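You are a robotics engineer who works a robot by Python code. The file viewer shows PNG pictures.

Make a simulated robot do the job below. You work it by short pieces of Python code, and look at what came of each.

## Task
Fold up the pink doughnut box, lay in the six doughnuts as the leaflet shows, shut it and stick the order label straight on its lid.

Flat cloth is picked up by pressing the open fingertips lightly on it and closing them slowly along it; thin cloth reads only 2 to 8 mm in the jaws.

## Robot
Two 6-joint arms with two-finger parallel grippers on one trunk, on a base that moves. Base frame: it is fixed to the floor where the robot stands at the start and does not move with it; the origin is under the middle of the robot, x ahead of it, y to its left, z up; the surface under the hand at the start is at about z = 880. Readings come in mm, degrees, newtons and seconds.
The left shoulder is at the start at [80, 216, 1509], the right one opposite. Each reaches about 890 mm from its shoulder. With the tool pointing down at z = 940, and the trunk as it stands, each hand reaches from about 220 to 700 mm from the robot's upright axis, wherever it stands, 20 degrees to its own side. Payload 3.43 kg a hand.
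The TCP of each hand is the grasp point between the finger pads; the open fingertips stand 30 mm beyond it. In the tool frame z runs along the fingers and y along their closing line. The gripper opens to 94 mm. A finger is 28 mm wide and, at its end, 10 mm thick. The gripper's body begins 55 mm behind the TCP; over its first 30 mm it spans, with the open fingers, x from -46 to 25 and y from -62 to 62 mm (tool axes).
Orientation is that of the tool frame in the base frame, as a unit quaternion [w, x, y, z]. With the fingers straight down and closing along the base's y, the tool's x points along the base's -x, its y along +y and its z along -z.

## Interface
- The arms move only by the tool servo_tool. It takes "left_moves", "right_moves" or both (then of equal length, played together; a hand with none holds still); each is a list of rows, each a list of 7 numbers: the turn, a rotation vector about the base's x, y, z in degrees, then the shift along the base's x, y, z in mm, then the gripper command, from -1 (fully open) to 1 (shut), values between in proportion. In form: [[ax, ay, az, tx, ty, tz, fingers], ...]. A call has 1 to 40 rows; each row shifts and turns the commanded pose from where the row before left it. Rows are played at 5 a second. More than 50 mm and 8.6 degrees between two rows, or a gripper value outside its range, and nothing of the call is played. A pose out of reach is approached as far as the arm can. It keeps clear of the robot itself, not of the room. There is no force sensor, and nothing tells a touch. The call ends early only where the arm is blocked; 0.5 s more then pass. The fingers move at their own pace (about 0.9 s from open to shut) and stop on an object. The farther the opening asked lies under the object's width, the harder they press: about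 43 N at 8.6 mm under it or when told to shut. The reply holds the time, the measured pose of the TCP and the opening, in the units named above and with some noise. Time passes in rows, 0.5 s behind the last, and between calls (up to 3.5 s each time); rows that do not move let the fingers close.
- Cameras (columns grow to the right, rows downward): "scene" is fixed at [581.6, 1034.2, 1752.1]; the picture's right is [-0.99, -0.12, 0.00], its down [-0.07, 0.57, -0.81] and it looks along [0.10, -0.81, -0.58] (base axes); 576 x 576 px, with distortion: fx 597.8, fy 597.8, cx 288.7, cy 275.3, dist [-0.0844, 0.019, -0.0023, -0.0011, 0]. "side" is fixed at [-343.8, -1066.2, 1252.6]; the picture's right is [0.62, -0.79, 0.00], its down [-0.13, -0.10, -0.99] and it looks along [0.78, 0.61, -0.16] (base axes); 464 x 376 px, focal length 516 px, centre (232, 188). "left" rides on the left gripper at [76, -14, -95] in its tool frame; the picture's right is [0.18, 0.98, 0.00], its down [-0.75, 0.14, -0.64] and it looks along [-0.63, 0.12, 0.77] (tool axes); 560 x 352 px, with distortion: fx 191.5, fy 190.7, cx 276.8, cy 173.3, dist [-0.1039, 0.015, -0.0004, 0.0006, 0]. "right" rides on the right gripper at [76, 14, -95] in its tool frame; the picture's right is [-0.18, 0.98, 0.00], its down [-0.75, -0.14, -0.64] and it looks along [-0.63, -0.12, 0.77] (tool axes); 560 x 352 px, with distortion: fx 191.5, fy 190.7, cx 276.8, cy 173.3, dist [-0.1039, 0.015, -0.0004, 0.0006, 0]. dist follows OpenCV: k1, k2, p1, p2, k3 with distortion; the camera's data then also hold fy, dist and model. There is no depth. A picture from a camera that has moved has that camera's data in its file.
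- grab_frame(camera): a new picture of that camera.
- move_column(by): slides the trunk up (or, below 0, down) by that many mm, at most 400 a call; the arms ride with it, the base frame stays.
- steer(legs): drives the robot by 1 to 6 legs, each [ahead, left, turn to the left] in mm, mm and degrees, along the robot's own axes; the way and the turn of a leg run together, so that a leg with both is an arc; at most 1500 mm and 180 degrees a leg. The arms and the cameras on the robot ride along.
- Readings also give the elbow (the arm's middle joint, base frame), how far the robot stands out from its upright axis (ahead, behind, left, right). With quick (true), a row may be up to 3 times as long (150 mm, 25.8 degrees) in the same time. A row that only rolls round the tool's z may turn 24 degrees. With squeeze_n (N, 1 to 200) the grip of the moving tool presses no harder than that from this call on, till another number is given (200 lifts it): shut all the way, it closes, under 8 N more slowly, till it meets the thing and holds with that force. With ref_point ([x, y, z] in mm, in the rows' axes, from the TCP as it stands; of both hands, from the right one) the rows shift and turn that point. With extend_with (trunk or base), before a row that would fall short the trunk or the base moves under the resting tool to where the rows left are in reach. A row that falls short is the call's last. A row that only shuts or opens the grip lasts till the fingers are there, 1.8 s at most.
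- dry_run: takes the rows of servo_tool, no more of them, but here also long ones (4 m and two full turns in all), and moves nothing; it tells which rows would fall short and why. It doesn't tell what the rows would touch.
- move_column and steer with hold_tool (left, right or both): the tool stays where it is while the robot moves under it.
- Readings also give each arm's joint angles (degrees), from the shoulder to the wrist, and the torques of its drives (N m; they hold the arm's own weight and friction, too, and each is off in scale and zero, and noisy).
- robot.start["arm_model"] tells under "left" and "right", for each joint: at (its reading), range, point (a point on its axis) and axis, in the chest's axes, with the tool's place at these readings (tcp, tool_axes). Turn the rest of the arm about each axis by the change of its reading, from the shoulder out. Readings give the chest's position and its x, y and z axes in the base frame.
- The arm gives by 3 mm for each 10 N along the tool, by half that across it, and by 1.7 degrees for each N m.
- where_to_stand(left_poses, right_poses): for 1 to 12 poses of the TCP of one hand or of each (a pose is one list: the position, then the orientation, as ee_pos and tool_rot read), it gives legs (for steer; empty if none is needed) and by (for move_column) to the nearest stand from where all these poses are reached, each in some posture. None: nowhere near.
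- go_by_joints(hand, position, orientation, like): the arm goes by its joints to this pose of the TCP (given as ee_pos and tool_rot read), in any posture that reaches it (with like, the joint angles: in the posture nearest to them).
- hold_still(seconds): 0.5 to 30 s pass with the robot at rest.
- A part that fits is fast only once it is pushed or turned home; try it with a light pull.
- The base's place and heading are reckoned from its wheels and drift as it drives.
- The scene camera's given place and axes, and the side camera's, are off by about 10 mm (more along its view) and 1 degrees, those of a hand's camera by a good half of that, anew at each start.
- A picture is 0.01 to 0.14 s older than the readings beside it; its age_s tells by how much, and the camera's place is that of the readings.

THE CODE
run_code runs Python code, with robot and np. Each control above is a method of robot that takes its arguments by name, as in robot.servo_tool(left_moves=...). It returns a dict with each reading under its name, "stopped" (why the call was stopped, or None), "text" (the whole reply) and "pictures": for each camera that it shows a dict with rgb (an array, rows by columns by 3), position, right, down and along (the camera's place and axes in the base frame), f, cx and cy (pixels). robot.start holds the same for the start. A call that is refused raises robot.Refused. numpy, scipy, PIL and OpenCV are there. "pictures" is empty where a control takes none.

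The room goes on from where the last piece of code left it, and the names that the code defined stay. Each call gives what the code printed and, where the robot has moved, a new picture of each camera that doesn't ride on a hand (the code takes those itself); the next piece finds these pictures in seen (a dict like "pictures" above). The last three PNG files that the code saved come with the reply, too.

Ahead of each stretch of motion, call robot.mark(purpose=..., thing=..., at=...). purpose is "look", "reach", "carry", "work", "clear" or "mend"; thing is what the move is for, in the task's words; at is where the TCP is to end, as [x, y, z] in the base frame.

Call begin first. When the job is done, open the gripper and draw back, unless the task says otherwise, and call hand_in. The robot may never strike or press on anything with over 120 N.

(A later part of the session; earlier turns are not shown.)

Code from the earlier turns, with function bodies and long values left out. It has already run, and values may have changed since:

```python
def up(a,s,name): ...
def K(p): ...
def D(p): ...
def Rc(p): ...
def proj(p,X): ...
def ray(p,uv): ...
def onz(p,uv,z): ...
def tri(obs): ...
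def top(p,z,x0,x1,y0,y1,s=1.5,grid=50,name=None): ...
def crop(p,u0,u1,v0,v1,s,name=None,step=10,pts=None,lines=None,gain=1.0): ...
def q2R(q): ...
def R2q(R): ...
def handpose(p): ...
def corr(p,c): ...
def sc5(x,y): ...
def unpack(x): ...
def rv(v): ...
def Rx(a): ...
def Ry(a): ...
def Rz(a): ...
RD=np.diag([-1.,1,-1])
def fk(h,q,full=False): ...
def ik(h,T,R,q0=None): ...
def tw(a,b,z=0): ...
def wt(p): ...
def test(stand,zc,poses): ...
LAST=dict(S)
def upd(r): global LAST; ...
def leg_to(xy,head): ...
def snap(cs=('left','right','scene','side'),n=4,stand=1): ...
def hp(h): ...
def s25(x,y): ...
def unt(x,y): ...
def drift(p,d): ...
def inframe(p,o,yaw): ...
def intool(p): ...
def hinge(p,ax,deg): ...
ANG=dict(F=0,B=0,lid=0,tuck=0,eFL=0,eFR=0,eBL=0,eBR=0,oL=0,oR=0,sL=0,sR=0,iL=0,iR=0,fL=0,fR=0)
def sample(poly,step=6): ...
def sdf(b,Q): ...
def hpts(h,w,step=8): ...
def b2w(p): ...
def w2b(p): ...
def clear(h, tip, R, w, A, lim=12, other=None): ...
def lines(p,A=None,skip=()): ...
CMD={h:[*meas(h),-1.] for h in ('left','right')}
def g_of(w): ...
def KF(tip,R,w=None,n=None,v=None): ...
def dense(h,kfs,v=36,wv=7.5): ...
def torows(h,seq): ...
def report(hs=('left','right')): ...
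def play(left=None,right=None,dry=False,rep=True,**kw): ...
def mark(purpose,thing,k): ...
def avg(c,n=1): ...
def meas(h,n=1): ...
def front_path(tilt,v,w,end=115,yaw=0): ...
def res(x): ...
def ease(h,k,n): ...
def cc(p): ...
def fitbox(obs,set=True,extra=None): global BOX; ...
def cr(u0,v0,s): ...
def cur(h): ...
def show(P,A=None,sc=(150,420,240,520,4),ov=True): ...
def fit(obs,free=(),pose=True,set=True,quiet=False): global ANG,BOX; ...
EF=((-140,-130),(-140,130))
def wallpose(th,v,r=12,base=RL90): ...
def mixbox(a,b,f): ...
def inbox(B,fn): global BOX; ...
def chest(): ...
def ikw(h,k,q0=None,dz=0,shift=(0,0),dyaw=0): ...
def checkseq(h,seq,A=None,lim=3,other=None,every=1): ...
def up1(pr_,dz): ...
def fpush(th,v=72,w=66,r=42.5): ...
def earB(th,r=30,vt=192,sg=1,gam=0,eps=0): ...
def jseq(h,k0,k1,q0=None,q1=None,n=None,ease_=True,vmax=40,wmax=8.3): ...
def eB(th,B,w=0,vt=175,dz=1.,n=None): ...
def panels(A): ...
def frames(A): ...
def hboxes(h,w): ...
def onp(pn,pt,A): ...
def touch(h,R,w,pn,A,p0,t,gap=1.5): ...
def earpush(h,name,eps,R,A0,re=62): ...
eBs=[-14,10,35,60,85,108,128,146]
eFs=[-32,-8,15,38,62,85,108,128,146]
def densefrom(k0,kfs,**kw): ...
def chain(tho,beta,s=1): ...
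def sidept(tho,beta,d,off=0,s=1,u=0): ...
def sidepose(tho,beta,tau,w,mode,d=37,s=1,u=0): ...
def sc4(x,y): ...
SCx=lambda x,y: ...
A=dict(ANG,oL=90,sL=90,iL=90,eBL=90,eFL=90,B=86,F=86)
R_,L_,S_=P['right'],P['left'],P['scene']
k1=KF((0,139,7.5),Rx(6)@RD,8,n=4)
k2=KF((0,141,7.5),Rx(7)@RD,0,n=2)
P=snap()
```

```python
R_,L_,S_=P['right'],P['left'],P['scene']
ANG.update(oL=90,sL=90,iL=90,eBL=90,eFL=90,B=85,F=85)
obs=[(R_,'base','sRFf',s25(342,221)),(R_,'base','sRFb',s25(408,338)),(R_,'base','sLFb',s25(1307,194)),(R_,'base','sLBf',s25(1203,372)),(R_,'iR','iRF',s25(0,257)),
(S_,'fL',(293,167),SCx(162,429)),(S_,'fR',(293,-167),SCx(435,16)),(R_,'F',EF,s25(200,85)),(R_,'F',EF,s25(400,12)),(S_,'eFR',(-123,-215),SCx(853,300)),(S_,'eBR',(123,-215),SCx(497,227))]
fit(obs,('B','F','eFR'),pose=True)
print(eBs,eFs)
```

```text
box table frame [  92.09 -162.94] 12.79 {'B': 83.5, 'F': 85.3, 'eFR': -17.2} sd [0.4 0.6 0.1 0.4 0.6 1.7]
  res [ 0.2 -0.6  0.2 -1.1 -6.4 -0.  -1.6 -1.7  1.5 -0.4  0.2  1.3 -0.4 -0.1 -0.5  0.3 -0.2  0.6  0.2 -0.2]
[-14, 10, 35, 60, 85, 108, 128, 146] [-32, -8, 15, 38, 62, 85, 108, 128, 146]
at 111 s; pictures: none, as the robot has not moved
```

```python
A0=dict(ANG)
oth=('left',(1.4,135.8,8.2),Rx(4.5)@RD,14)
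def Rt(tx,ty,rz=0): return Rz(rz)@Rx(tx)@Ry(-ty)@RD
planB=[(-14,33,0),(10,33,0),(35,32,0),(60,28,2),(85,22,5),(108,16,9),(128,10,12),(146,6,14),(162,4,15)]
KB=[]
for e,tx,ty in planB:
    R=Rt(tx,ty); tip=earpush('right','eBR',e,R,A0,re=62); k=KF(tip,R,0); KB.append(k)
    q,err=ikw('right',k); print(e,tip.round(0),q.round(0),round(err,1),clear('right',tip,R,0,dict(A0,eBR=e),lim=10,other=oth))
print()
planF=[(-32,10,0),(-8,10,0),(15,8,0),(38,5,0),(62,0,0),(85,0,0),(108,0,0),(128,0,0),(146,0,0),(162,0,0)]
KFr=[]
for e,tx,ty in planF:
    R=Rt(tx,ty); tip=earpush('right','eFR',e,R,dict(A0,eBR=78),re=60); k=KF(tip,R,0); KFr.append(k)
    q,err=ikw('right',k); print(e,tip.round(0),q.round(0),round(err,1),clear('right',tip,R,0,dict(A0,eFR=e,eBR=78),lim=10,other=oth))
```

```text
-14 [ 128. -184.   17.] [  2.  49.   0.  12.  33. -68. -28.] 24.1 [('eBR', 'tip+', 4.9), ('eBR', 'fing+', 3.7), ('eBR', 'tip-', 3.7), ('eBR', 'fing-', 1.5)]
10 [  96. -194.   20.] [  4.  48.   0.  12.  33. -72. -30.] 7.2 [('eBR', 'tip+', 1.5), ('eBR', 'fing+', 4.1), ('eBR', 'tip-', 3.6), ('eBR', 'fing-', 4.1)]
35 [  69. -191.   23.] [  5.  36.   0.  36.  31. -84. -24.] 0.0 [('eBR', 'tip+', 2.9), ('eBR', 'fing+', 9.0), ('eBR', 'tip-', 7.3)]
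60 [  44. -175.   25.] [  2.  24.   0.  58.  28. -88. -17.] 0.0 [('eBR', 'tip+', 1.5), ('eBR', 'tip-', 8.9)]
85 [  29. -147.   26.] [ -3.  17.   0.  71.  22. -87. -10.] 0.0 [('eBR', 'tip+', 1.9), ('eBR', 'fing+', 9.8)]
108 [  27. -123.   25.] [ -9.  12.   0.  79.  16. -83.  -3.] 0.0 [('eBR', 'tip+', 1.5), ('eBR', 'fing+', 7.5)]
128 [  31. -104.   24.] [-14.  11.   0.  81.   9. -80.   2.] 0.0 [('eBR', 'tip+', 1.6), ('eBR', 'fing+', 7.2), ('eBR', 'tip-', 8.4)]
146 [ 42. -88.  23.] [-19.  12.   0.  80.   4. -77.   7.] 0.0 [('eBR', 'tip+', 2.4), ('eBR', 'fing+', 8.6), ('eBR', 'tip-', 5.7)]
162 [ 55. -76.  21.] [-21.  14.   0.  76.   2. -75.   9.] 0.0 [('eBR', 'tip+', 1.6), ('eBR', 'tip-', 4.5)]

-32 [-142. -168.   17.] [ -3.  -8.   0. 103.  10. -96.  -8.] 0.0 [('eFR', 'tip+', 9.2), ('eFR', 'fing+', 7.5), ('eFR', 'tip-', 4.7), ('eFR', 'fing-', 1.2)]
-8 [-117. -187.   18.] [ -1.  -4.   0.  98.  10. -97. -11.] 0.0 [('eFR', 'tip+', 3.2), ('eFR', 'fing+', 2.0), ('eFR', 'tip-', 1.9), ('eFR', 'fing-', 1.6)]
15 [ -93. -193.   20.] [ -2.  -0.   0.  95.   8. -96. -10.] 0.0 [('eFR', 'tip+', 3.4), ('eFR', 'fing+', 1.6), ('eFR', 'tip-', 6.1), ('eFR', 'fing-', 4.8)]
38 [ -69. -190.   22.] [ -5.   3.   0.  92.   5. -96.  -7.] 0.0 [('eFR', 'tip+', 3.8), ('eFR', 'fing+', 1.6), ('eFR', 'tip-', 9.9), ('eFR', 'fing-', 9.1)]
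62 [ -45. -176.   23.] [-10.   6.   0.  88.  -0. -95.  -2.] 0.0 [('eFR', 'tip+', 4.1), ('eFR', 'fing+', 1.6)]
85 [ -31. -151.   24.] [-14.   9.   0.  85.  -0. -94.   1.] 0.0 [('eFR', 'tip+', 4.6), ('eFR', 'fing+', 1.7)]
108 [ -26. -129.   24.] [-17.  10.   0.  84.  -0. -94.   4.] 0.0 [('eFR', 'tip+', 5.0), ('eFR', 'fing+', 1.5)]
128 [ -30. -109.   23.] [-19.   9.   0.  84.   0. -94.   7.] 0.0 [('eFR', 'tip+', 3.6), ('eFR', 'fing+', 1.6)]
146 [-40. -91.  22.] [-22.   8.   0.  86.   0. -94.  10.] 0.0 [('eFR', 'tip+', 2.1), ('eFR', 'fing+', 2.3), ('eFR', 'tip-', 7.5), ('eFR', 'fing-', 7.4)]
162 [-54. -78.  20.] [-24.   6.   0.  88.   0. -94.  12.] 0.0 [('eFR', 'tip+', 1.5), ('eFR', 'fing+', 2.6), ('eFR', 'tip-', 4.7), ('eFR', 'fing-', 5.1)]
at 111 s; pictures: none, as the robot has not moved
```

```python
for tx,ty,rz in [(30,10,0),(30,15,0),(28,20,0),(30,15,-20),(25,15,-30),(25,20,-30),(30,15,20)]:
  for e in (-14,10,35):
    R=Rt(tx,ty,rz); tip=earpush('right','eBR',e,R,A0,re=64); k=KF(tip,R,0)
    q,err=ikw('right',k); print((tx,ty,rz),e,tip.round(0),q.round(0),round(err,1),[c for c in clear('right',tip,R,0,dict(A0,eBR=e),lim=14,other=oth) if c[0]!='eBR'])
```

```text
(30, 10, 0) -14 [ 133. -185.   17.] [  2.  48.   0.  12.  36. -62. -30.] 2.0 [('fR', 'body', 10.2), ('table', '', 9.9)]
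(30, 10, 0) 10 [  99. -197.   20.] [  5.  33.   0.  42.  33. -76. -23.] 0.0 [('iR', 'tip-', 12.6), ('table', '', 12.9)]
(30, 10, 0) 35 [  68. -193.   23.] [  5.  25.   0.  56.  32. -81. -20.] 0.0 []
(30, 15, 0) -14 [ 136. -185.   17.] [  3.  38.   0.  31.  36. -65. -25.] 0.0 [('fR', 'body', 9.0), ('table', '', 8.9)]
(30, 15, 0) 10 [ 103. -198.   20.] [  5.  29.   0.  48.  34. -73. -23.] 0.0 [('iR', 'tip-', 12.6), ('table', '', 11.9)]
(30, 15, 0) 35 [  69. -194.   23.] [  6.  21.   0.  61.  33. -78. -20.] 0.0 []
(28, 20, 0) -14 [ 139. -184.   17.] [  2.  32.   0.  42.  35. -64. -22.] 0.0 [('fR', 'body', 5.1), ('table', '', 8.1)]
(28, 20, 0) 10 [ 106. -198.   20.] [  5.  24.   0.  55.  34. -70. -21.] 0.0 [('iR', 'tip-', 13.6), ('table', '', 11.1)]
(28, 20, 0) 35 [  70. -195.   23.] [  5.  17.   0.  67.  33. -74. -20.] 0.0 [('iR', 'tip-', 13.8)]
(30, 15, -20) -14 [ 144. -183.   17.] [  0.  28.   0.  49.  31. -60.  -0.] 0.0 [('fR', 'body', -4.3), ('table', '', 8.9)]
(30, 15, -20) 10 [ 108. -199.   20.] [  3.  21.   0.  61.  30. -66.  -0.] 0.0 [('table', '', 11.9)]
(30, 15, -20) 35 [  72. -196.   23.] [  4.  14.   0.  72.  30. -69.   1.] 0.0 []
(25, 15, -30) -14 [ 145. -182.   17.] [ -4.  25.   0.  56.  20. -58.  17.] 0.0 [('fR', 'body', -12.5), ('table', '', 9.5)]
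(25, 15, -30) 10 [ 112. -199.   20.] [ -1.  18.   0.  66.  20. -63.  16.] 0.0 [('fR', 'body', 5.3), ('table', '', 12.5)]
(25, 15, -30) 35 [  74. -197.   23.] [ -0.  11.   0.  76.  20. -66.  16.] 0.0 []
(25, 20, -30) -14 [ 149. -182.   17.] [ -5.  22.   0.  59.  17. -54.  20.] 0.0 [('fR', 'body', -18.6), ('fR', 'wrist', 11.3), ('table', '', 8.5)]
(25, 20, -30) 10 [ 115. -200.   20.] [ -2.  16.   0.  69.  18. -58.  18.] 0.0 [('fR', 'body', 3.8), ('table', '', 11.5)]
(25, 20, -30) 35 [  76. -199.   23.] [ -1.   9.   0.  79.  18. -61.  18.] 0.0 []
(30, 15, 20) -14 [ 130. -186.   17.] [  3.  48.   0.  12.  35. -66. -46.] 15.7 [('table', '', 8.9)]
(30, 15, 20) 10 [  98. -197.   20.] [  5.  44.   0.  19.  34. -73. -47.] 0.0 [('iR', 'tip-', 12.3), ('table', '', 11.9)]
(30, 15, 20) 35 [  67. -193.   23.] [  6.  31.   0.  45.  33. -84. -40.] 0.0 []
at 111 s; pictures: none, as the robot has not moved
```

```python
planB=[(-14,32,15),(10,31,14),(35,30,13),(60,27,12),(85,22,12),(108,16,12),(128,10,13),(148,6,14),(168,4,15)]
KB=[KF(earpush('right','eBR',e,Rt(tx,ty),A0,re=64 if e<40 else 62),Rt(tx,ty),0) for e,tx,ty in planB]
app=[KF((0,-55,25),RD,80,n=2),KF((25,-150,55),Rt(15,8),30),KF((70,-212,60),Rt(30,15),0),KF((112,-215,52),Rt(32,16),0),KF((134,-200,30),Rt(32,15),0),KB[0]]
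sq=dense('right',app); checkseq('right',sq,A0,lim=6,other=oth); print(len(sq))
print([ (ikw('right',k)[0].round(0),round(ikw('right',k)[1],1)) for k in app])
play(right=app+KB[1:],dry=True)
```

```text
13
[(array([-26.,  16.,   0.,  76.,   0., -92.,  13.]), 0.0), (array([ -6.,  13.,   0.,  84.,  16., -90.,  -5.]), 0.0), (array([  8.,  21.,   0.,  68.,  33., -85., -18.]), 0.0), (array([  7.,  30.,   0.,  52.,  36., -78., -22.]), 0.0), (array([  5.,  38.,   0.,  33.,  37., -69., -26.]), 0.0), (array([  3.,  40.,   0.,  26.,  39., -64., -28.]), 0.0)]
22 rows; every row is in reach
at 111 s; pictures: scene, side
```

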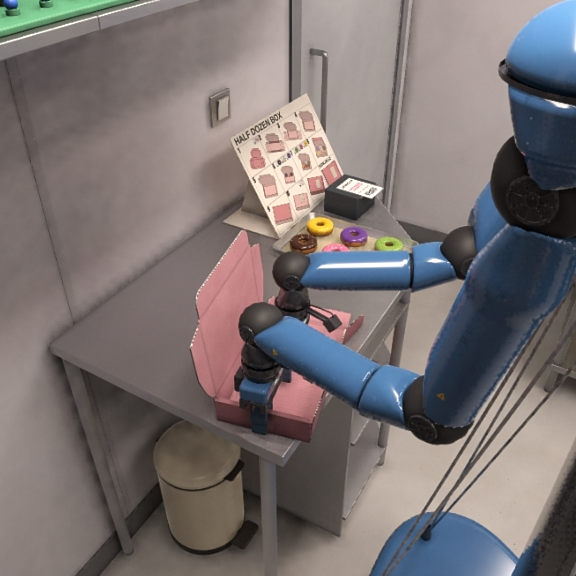

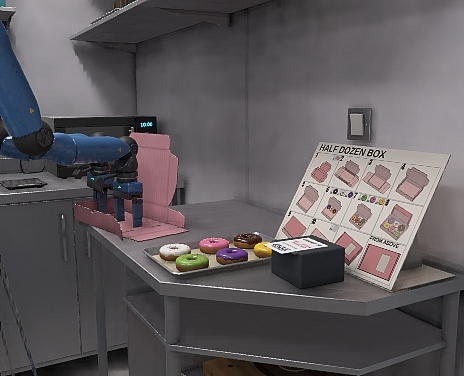

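```python
mark('reach','back right ear of the box',KB[0])
play(right=app,rep=False)
for k in KB[-2:]: k['n']=2
mark('work','back right ear of the box',KB[-1])
play(right=KB[1:])
P=snap(); show(P,dict(A0,eBR=162))
```

```text
t 116.8 chest z 1506.0
left tip(box) [  3.21 140.67   7.86] meas-cmd [ 2.55 -0.7   0.47] rot [-2.18  0.04 -0.07] w 14.0 q [-10.   4.  89.  -4. -94.  22.]
right tip(box) [ 60.45 -71.92  20.41] meas-cmd [-0.59  0.75  0.16] rot [-0.16 -0.1   0.05] w 0.0 q [-22.  14.  76.   1. -75.  10.]
at 117 s; pictures: scene, side, a.png, b.png, c.png
```

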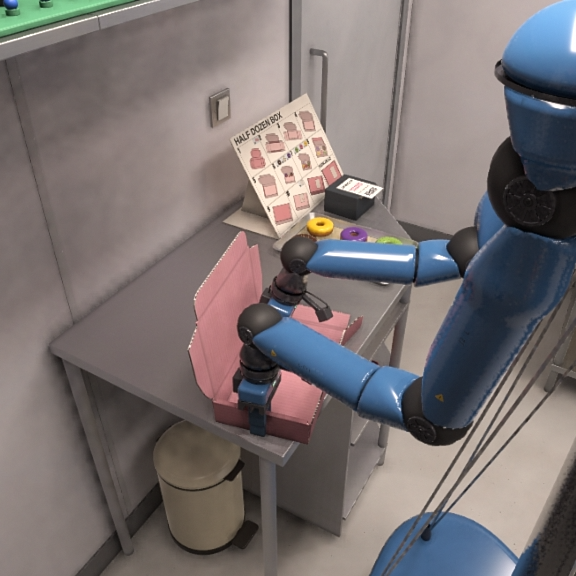

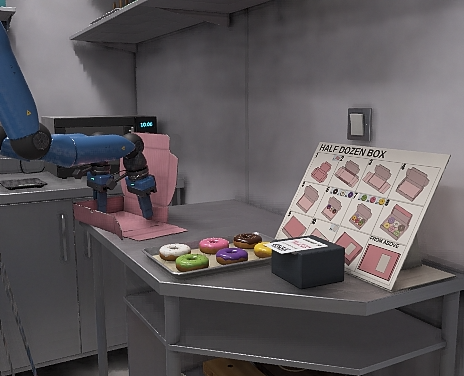

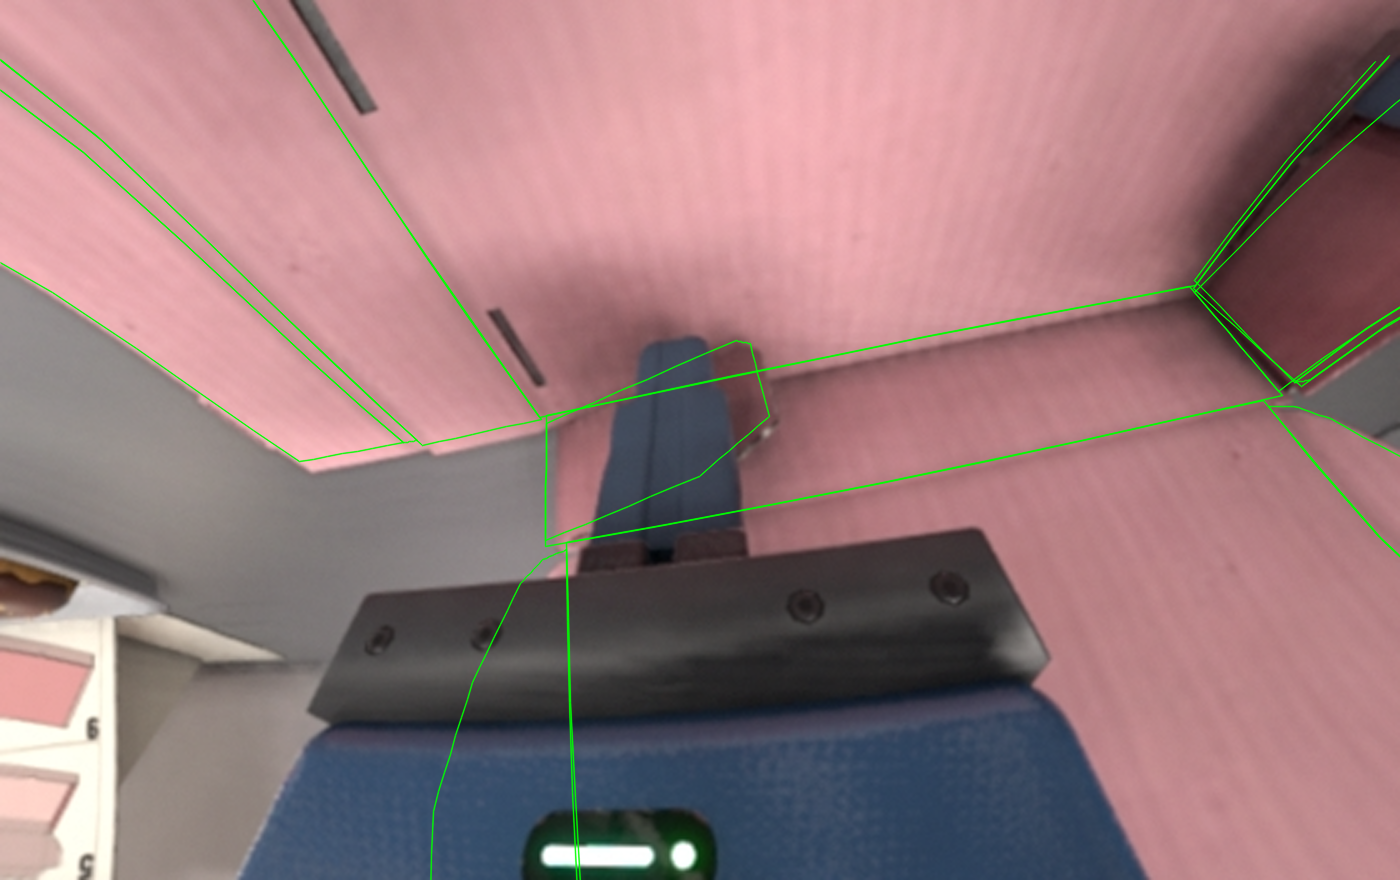

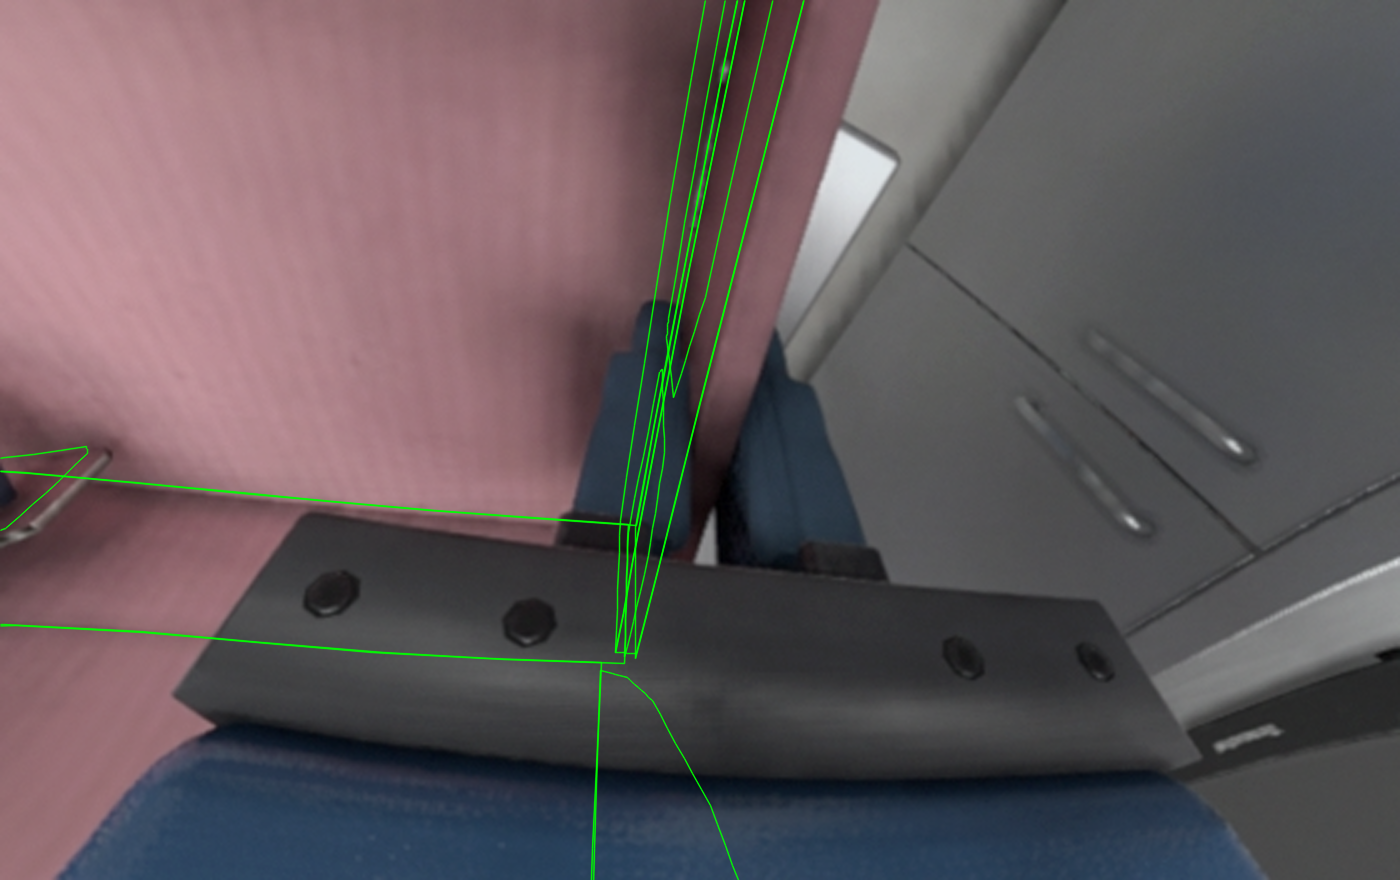

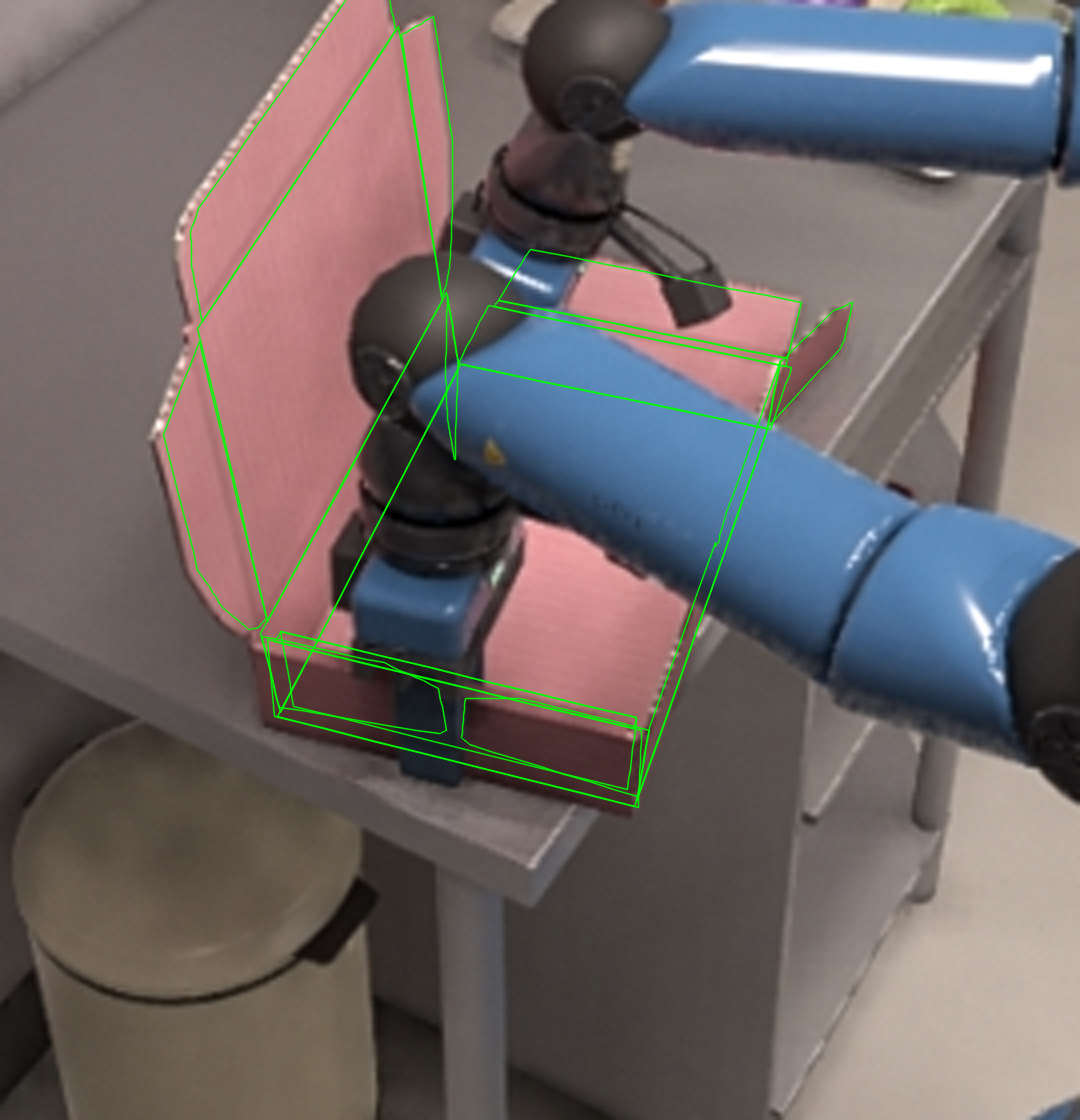

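```python
R_,L_,S_=P['right'],P['left'],P['scene']
ANG.update(eBR=160)
obs=[(R_,'base','sRFb',s25(369,111)),(R_,'base','sRBf',s25(494,311)),(R_,'base','sRBb',s25(541,385)),(R_,'iR','iRB',s25(313,473)),
(R_,'base',((86,-130),(86,130)),s25(1000,338)),(R_,'base',((86,-130),(86,130)),s25(1150,308)),(R_,'eBR',(95,-215),s25(757,349)),(R_,'eBR',(123,-215),s25(776,424)),
(S_,'fL',(293,167),SCx(154,437)),(S_,'oL',(-89,186),SCx(634,737))]
fit(obs,('B','eBR'),pose=True)
A0=dict(ANG); print(w2b(np.array(LAST['left_ee_pos'])))
oth=('left',(1.4,136,8.2),Rx(4.5)@RD,14)
R=Rt(4,15); kB=KF(earpush('right','eBR',175,R,A0,re=62),R,0,n=2); print(w2b(kB['T']+30*kB['R'][:,2]), w2b(CMD['right'][0]+30*CMD['right'][1][:,2]))
print(clear('right',w2b(kB['T']+30*kB['R'][:,2]),R,0,dict(A0,eBR=172),lim=10,other=oth))
planF=[(-32,8,0),(-8,8,0),(15,7,0),(38,4,0),(62,0,0),(85,0,0),(108,0,0),(130,0,0),(152,0,-2),(174,0,-5)]
KFr=[]
for e,tx,ty in planF:
    R=Rt(tx,ty); tip=earpush('right','eFR',e,R,dict(A0,eBR=82),re=60); k=KF(tip,R,0); KFr.append(k)
    q,err=ikw('right',k); print(e,tip.round(0),q.round(0),round(err,1),[c for c in clear('right',tip,R,0,dict(A0,eFR=e,eBR=82),lim=10,other=oth) if c[0]!='eFR'])
app=[kB,KF((55,-75,68),Rt(4,12),0),KF((-40,-150,75),Rt(6,5),0),KF((-115,-178,68),Rt(8,0),0),KF((-142,-172,45),Rt(8,0),0),KFr[0]]
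checkseq('right',dense('right',app),dict(A0,eBR=172),lim=6,other=oth)
r=play(right=app+KFr[1:],dry=True)
```

```text
box table frame [  97.32 -158.58] 12.62 {'B': 84.5, 'eBR': 160.7} sd [1.  0.5 0.4 0.7 0.9]
  res [ 0.8  2.4 -1.2 -0.6 -0.6 -0.4  0.2 -2.6  2.6  1.9  0.2  0.4  0.2 -1.2 -0.2 -0.1 -2.3 -1.2]
[ -2.95 135.48  37.9 ]
[ 68.8  -69.43  19.33] [ 55.14 -75.52  20.24]
[('B', 'tip+', 7.7), ('B', 'tip-', 7.7), ('lid', 'plug', 6.9), ('eBR', 'tip+', -1.3), ('eBR', 'fing+', 7.6), ('eBR', 'tip-', -0.2), ('eBR', 'fing-', 7.6)]
-32 [-142. -168.   17.] [ -5.  -8.   0. 103.   8. -96.  -6.] 0.0 []
-8 [-117. -187.   18.] [ -2.  -4.   0.  98.   8. -96.  -9.] 0.0 []
15 [ -94. -194.   20.] [ -3.  -0.   0.  95.   7. -96.  -9.] 0.0 []
38 [ -69. -191.   22.] [ -5.   3.   0.  91.   4. -95.  -6.] 0.0 []
62 [ -45. -176.   23.] [-10.   7.   0.  88.   0. -95.  -2.] 0.0 []
85 [ -31. -151.   24.] [-14.   9.   0.  85.   0. -94.   2.] 0.0 []
108 [ -26. -129.   24.] [-17.  10.   0.  83.   0. -94.   5.] 0.0 []
130 [ -30. -107.   23.] [-20.  10.   0.  84.   0. -94.   8.] 0.0 []
152 [-46. -85.  21.] [-23.   9.   0.  84.   0. -95.  11.] 0.0 []
174 [-67. -72.  19.] [-25.   8.   0.  85.   1. -98.  13.] 0.0 [('F', 'tip+', 8.7), ('F', 'tip-', 8.8)]
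0 [('eBR', 'tip+', 4.8)]
1 [('eBR', 'tip+', -1.3), ('eBR', 'tip-', -0.2)]
22 rows; every row is in reach
at 117 s; pictures: scene, side
```

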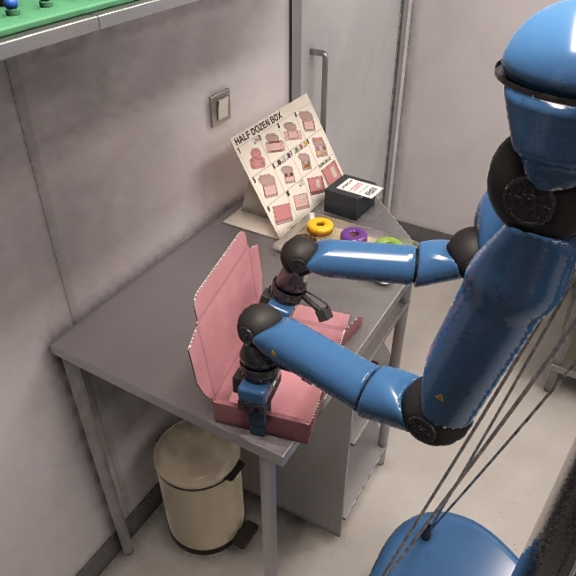

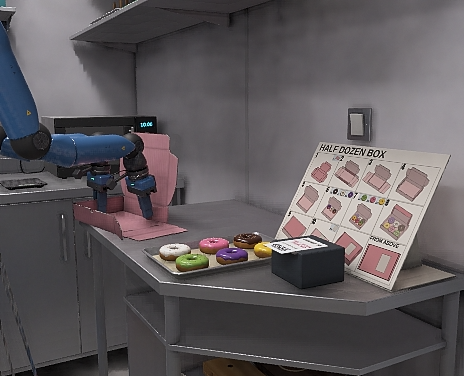

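```python
R=Rt(4,16); kB=KF(earpush('right','eBR',172,R,A0,re=62),R,0,n=2); app[0]=kB
play(right=[kB],rep=False)
mark('reach','front right ear of the box',KFr[0])
play(right=app[1:])
P=snap(); show(P,dict(A0,eBR=85))
```

```text
t 120.4 chest z 1506.0
left tip(box) [ -3.58 137.45   7.94] meas-cmd [ 2.24 -0.8   0.56] rot [-2.2   0.04 -0.02] w 14.0 q [-10.   3.  89.  -4. -94.  22.]
right tip(box) [-143.56 -165.24   17.25] meas-cmd [-1.37  2.47  0.25] rot [-0.06  0.01  0.01] w 0.0 q [ -5.  -8. 103.   8. -96.  -6.]
at 120 s; pictures: scene, side, a.png, b.png, c.png
```

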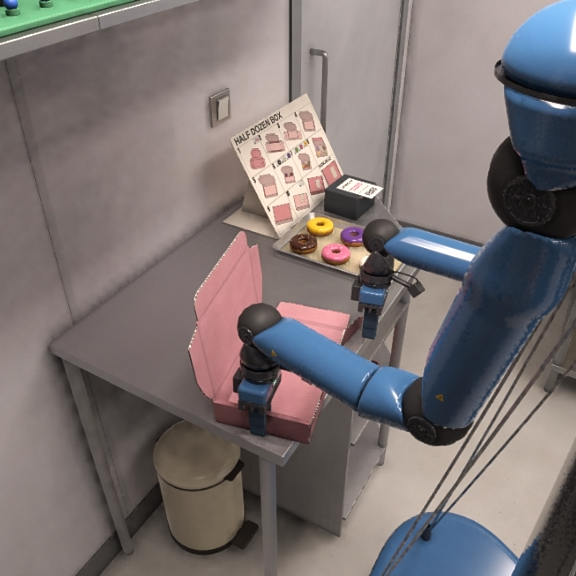

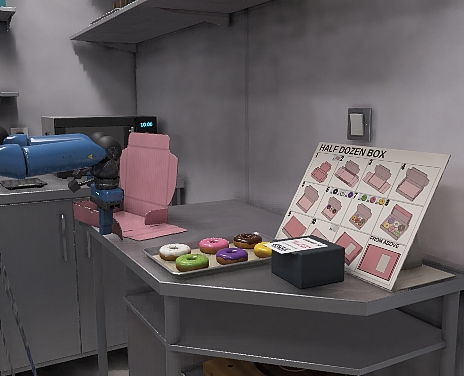

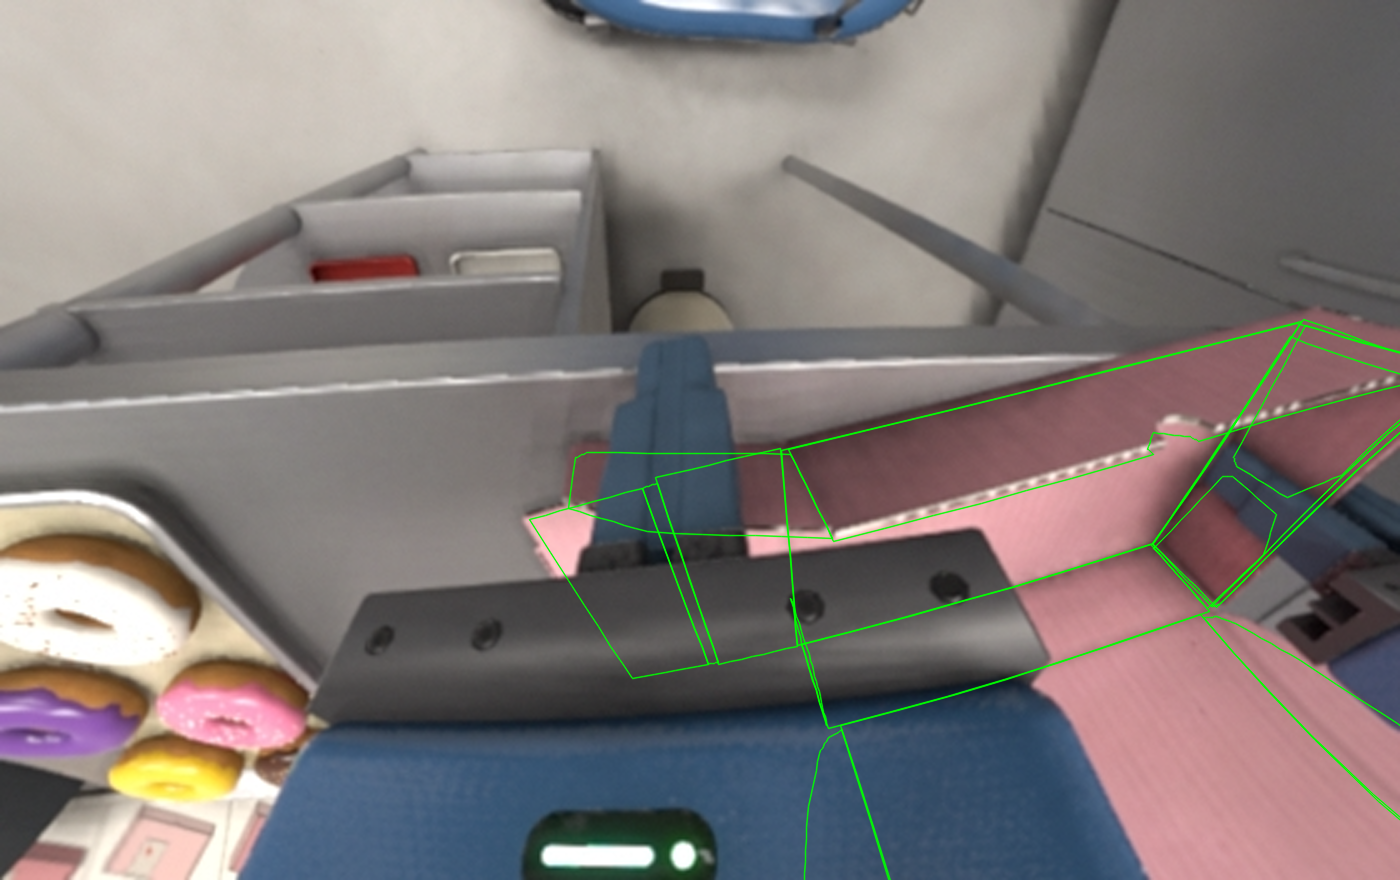

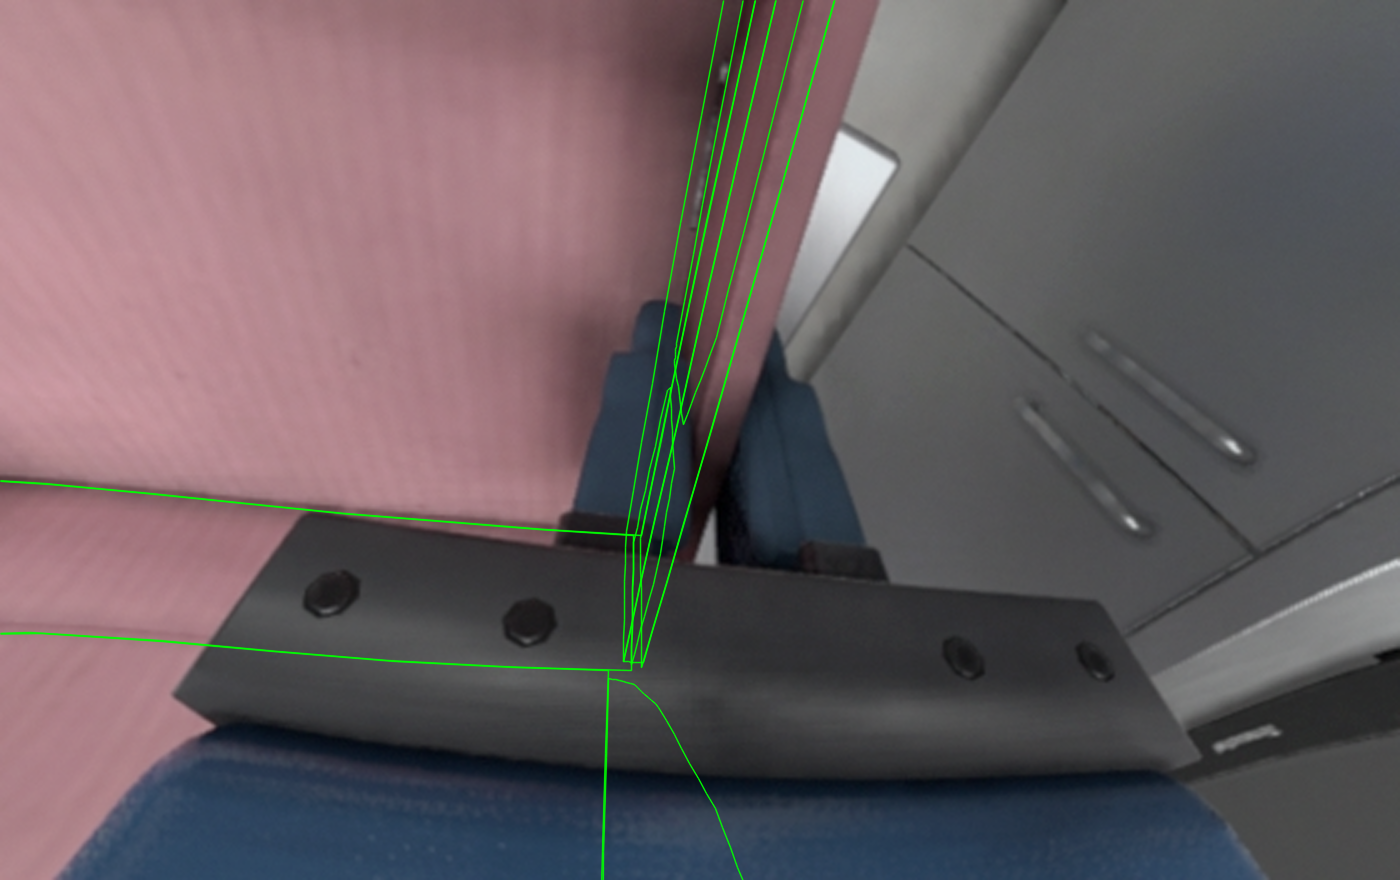

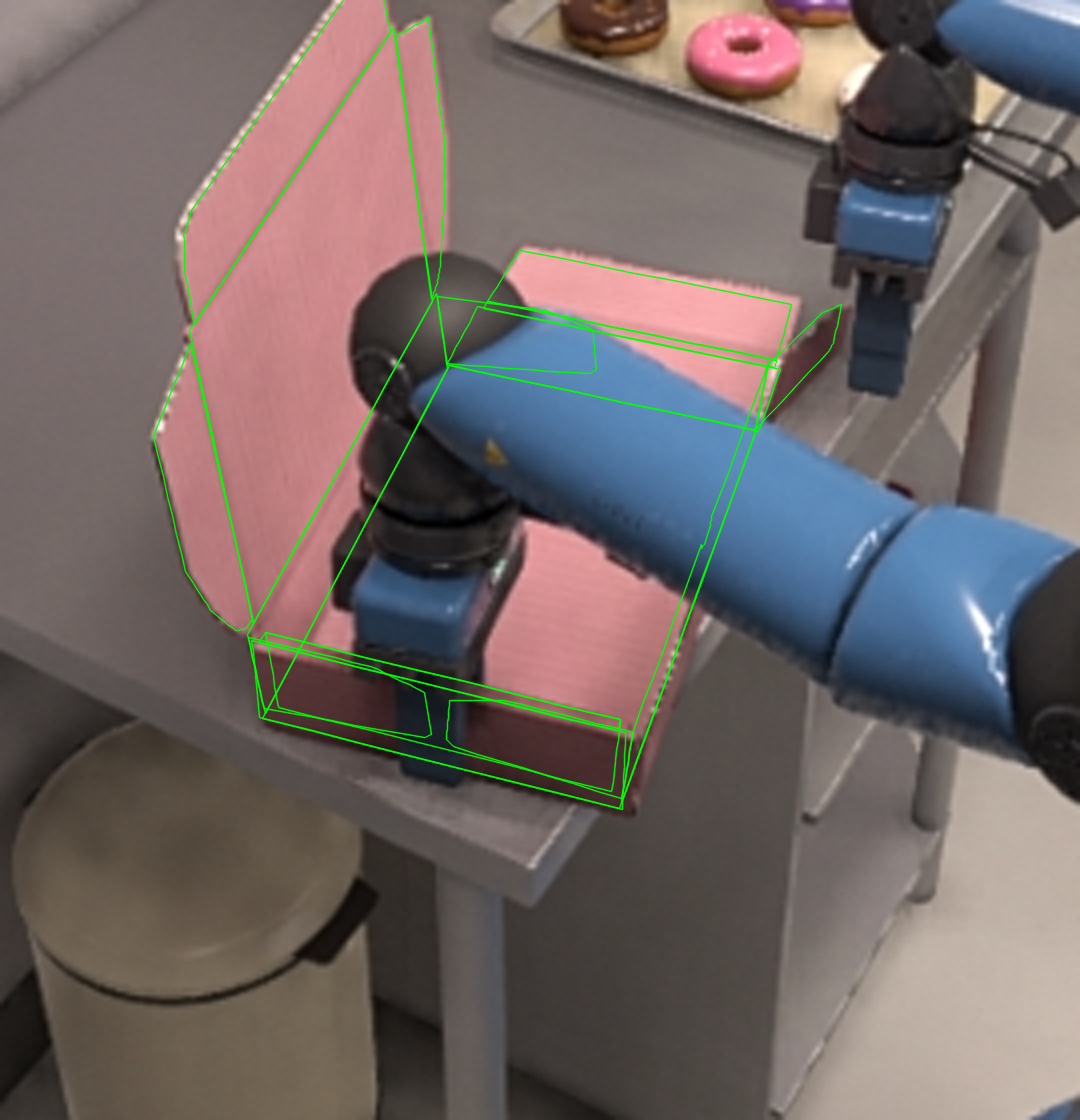

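```python
R_,L_,S_,D_=P['right'],P['left'],P['scene'],P['side']
obs=[(R_,'iR','iRF',s25(522,516)),(R_,'F',(-140,-130),s25(833,534)),(R_,'F',(-130,0),s25(1170,420)),(R_,'eFR',(-95,-215),s25(570,446)),
(S_,'fL',(293,167),SCx(154,437)),(S_,'oL',(-89,186),SCx(634,737)),(S_,'iR','iRF',SCx(801,299)),(S_,'iR','iRB',SCx(523,247)),(S_,'oL',(-89,133),SCx(632,812)),(S_,'oL',(89,133),SCx(263,722))]
fit(obs,('B','F','eFR'),pose=True)
crop(D_,70,190,170,250,10,'a.png',step=0,gain=1.3,lines=lines(D_,dict(ANG,eBR=85)))
crop(D_,70,190,170,250,10,'b.png',step=10,gain=1.3)
for e in (70,80,90,100): print(e,proj(cc(D_),b2w(onp('eBR',(95,-215),dict(ANG,eBR=e)))).round(1),proj(cc(D_),b2w(onp('eBR',(123,-215),dict(ANG,eBR=e)))).round(1))
```

```text
box table frame [  93.28 -159.42] 12.85 {'B': 83.3, 'F': 83.9, 'eFR': -18.3} sd [0.9 0.7 0.3 0.6 1.8 1. ]
  res [ 1.4 -0.7 -0.1 -1.  -5.   0.6  0.3 -0.  -0.   0.3  0.3 -0.7 -1.2  1.4  0.3  1.1 -0.  -0.3  1.3 -0.5]
70 [149.9 224.1] [150.4 214.7]
80 [146.1 223.3] [146.7 214. ]
90 [143.  222.6] [143.6 213.3]
100 [140.8 221.7] [141.3 212.5]
at 120 s; pictures: a.png, b.png
```

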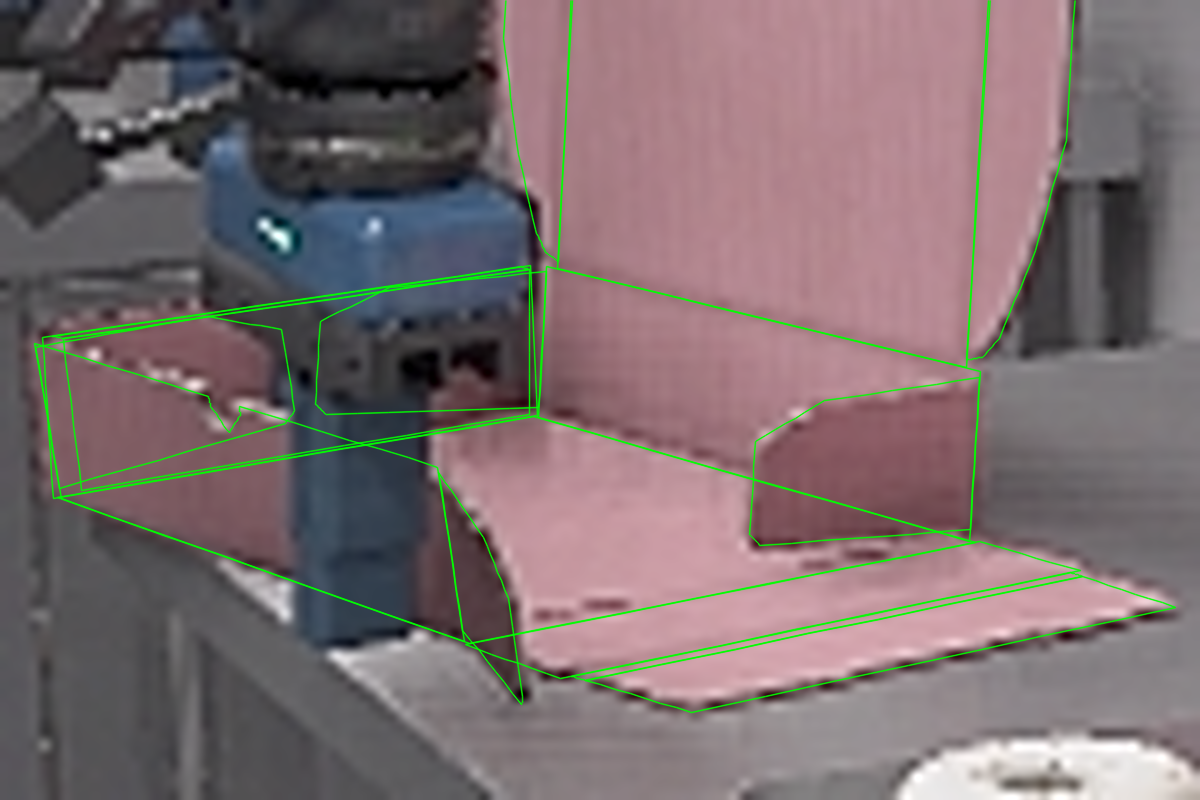

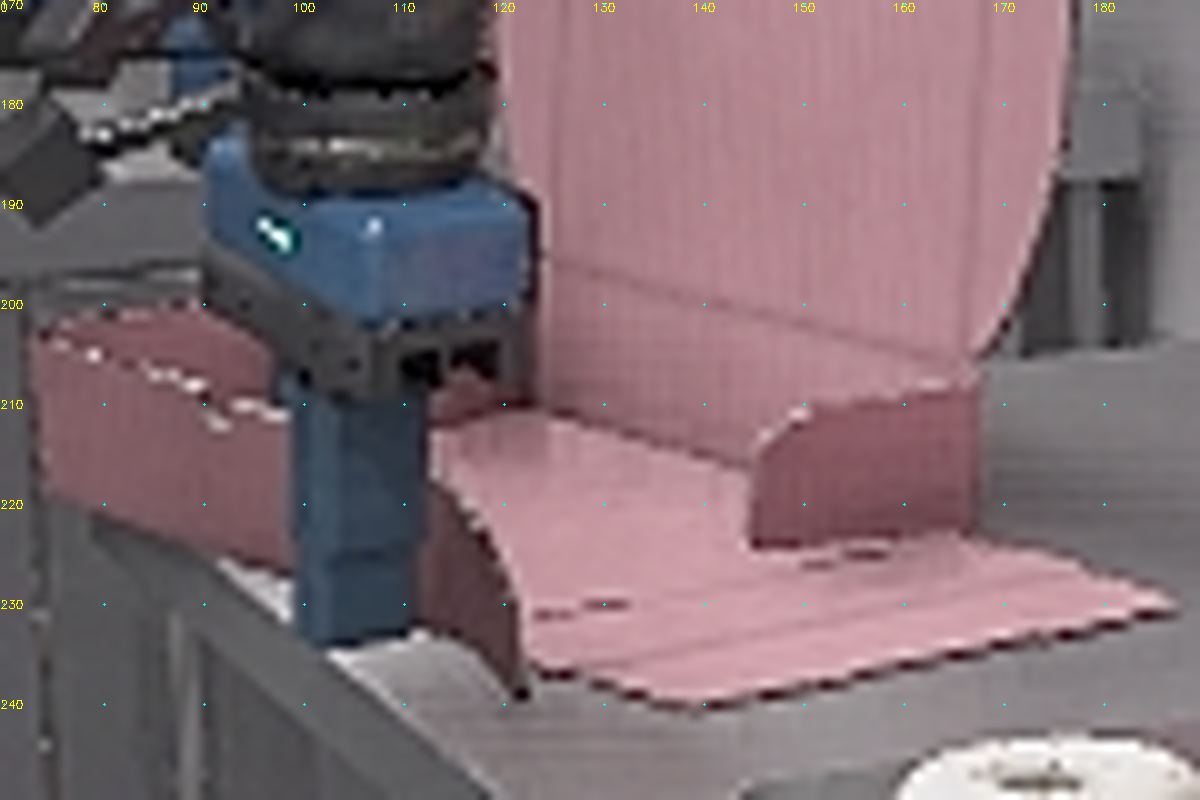

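```python
ANG.update(eBR=85,F=84.5); A0=dict(ANG)
planF=[(-8,8,0),(15,7,0),(38,4,0),(62,0,0),(85,0,0),(108,0,0),(130,0,0),(152,0,-2),(173,0,-5)]
KFr=[KF(earpush('right','eFR',e,Rt(tx,ty),A0,re=60),Rt(tx,ty),0,n=2 if e>160 else None) for e,tx,ty in planF]
mark('work','front right ear of the box',KFr[-1])
play(right=KFr)
P=snap(); show(P,dict(A0,eFR=171))
```

```text
t 122.8 chest z 1506.0
left tip(box) [  1.18 137.4    7.92] meas-cmd [ 2.33 -0.77  0.54] rot [-2.24  0.06 -0.09] w 14.0 q [-10.   3.  89.  -4. -94.  22.]
right tip(box) [-66.43 -70.31  19.02] meas-cmd [-0.97  2.14 -0.48] rot [-0.27 -0.35 -0.06] w 0.0 q [-26.   8.  86.   1. -98.  13.]
at 123 s; pictures: scene, side, a.png, b.png, c.png
```

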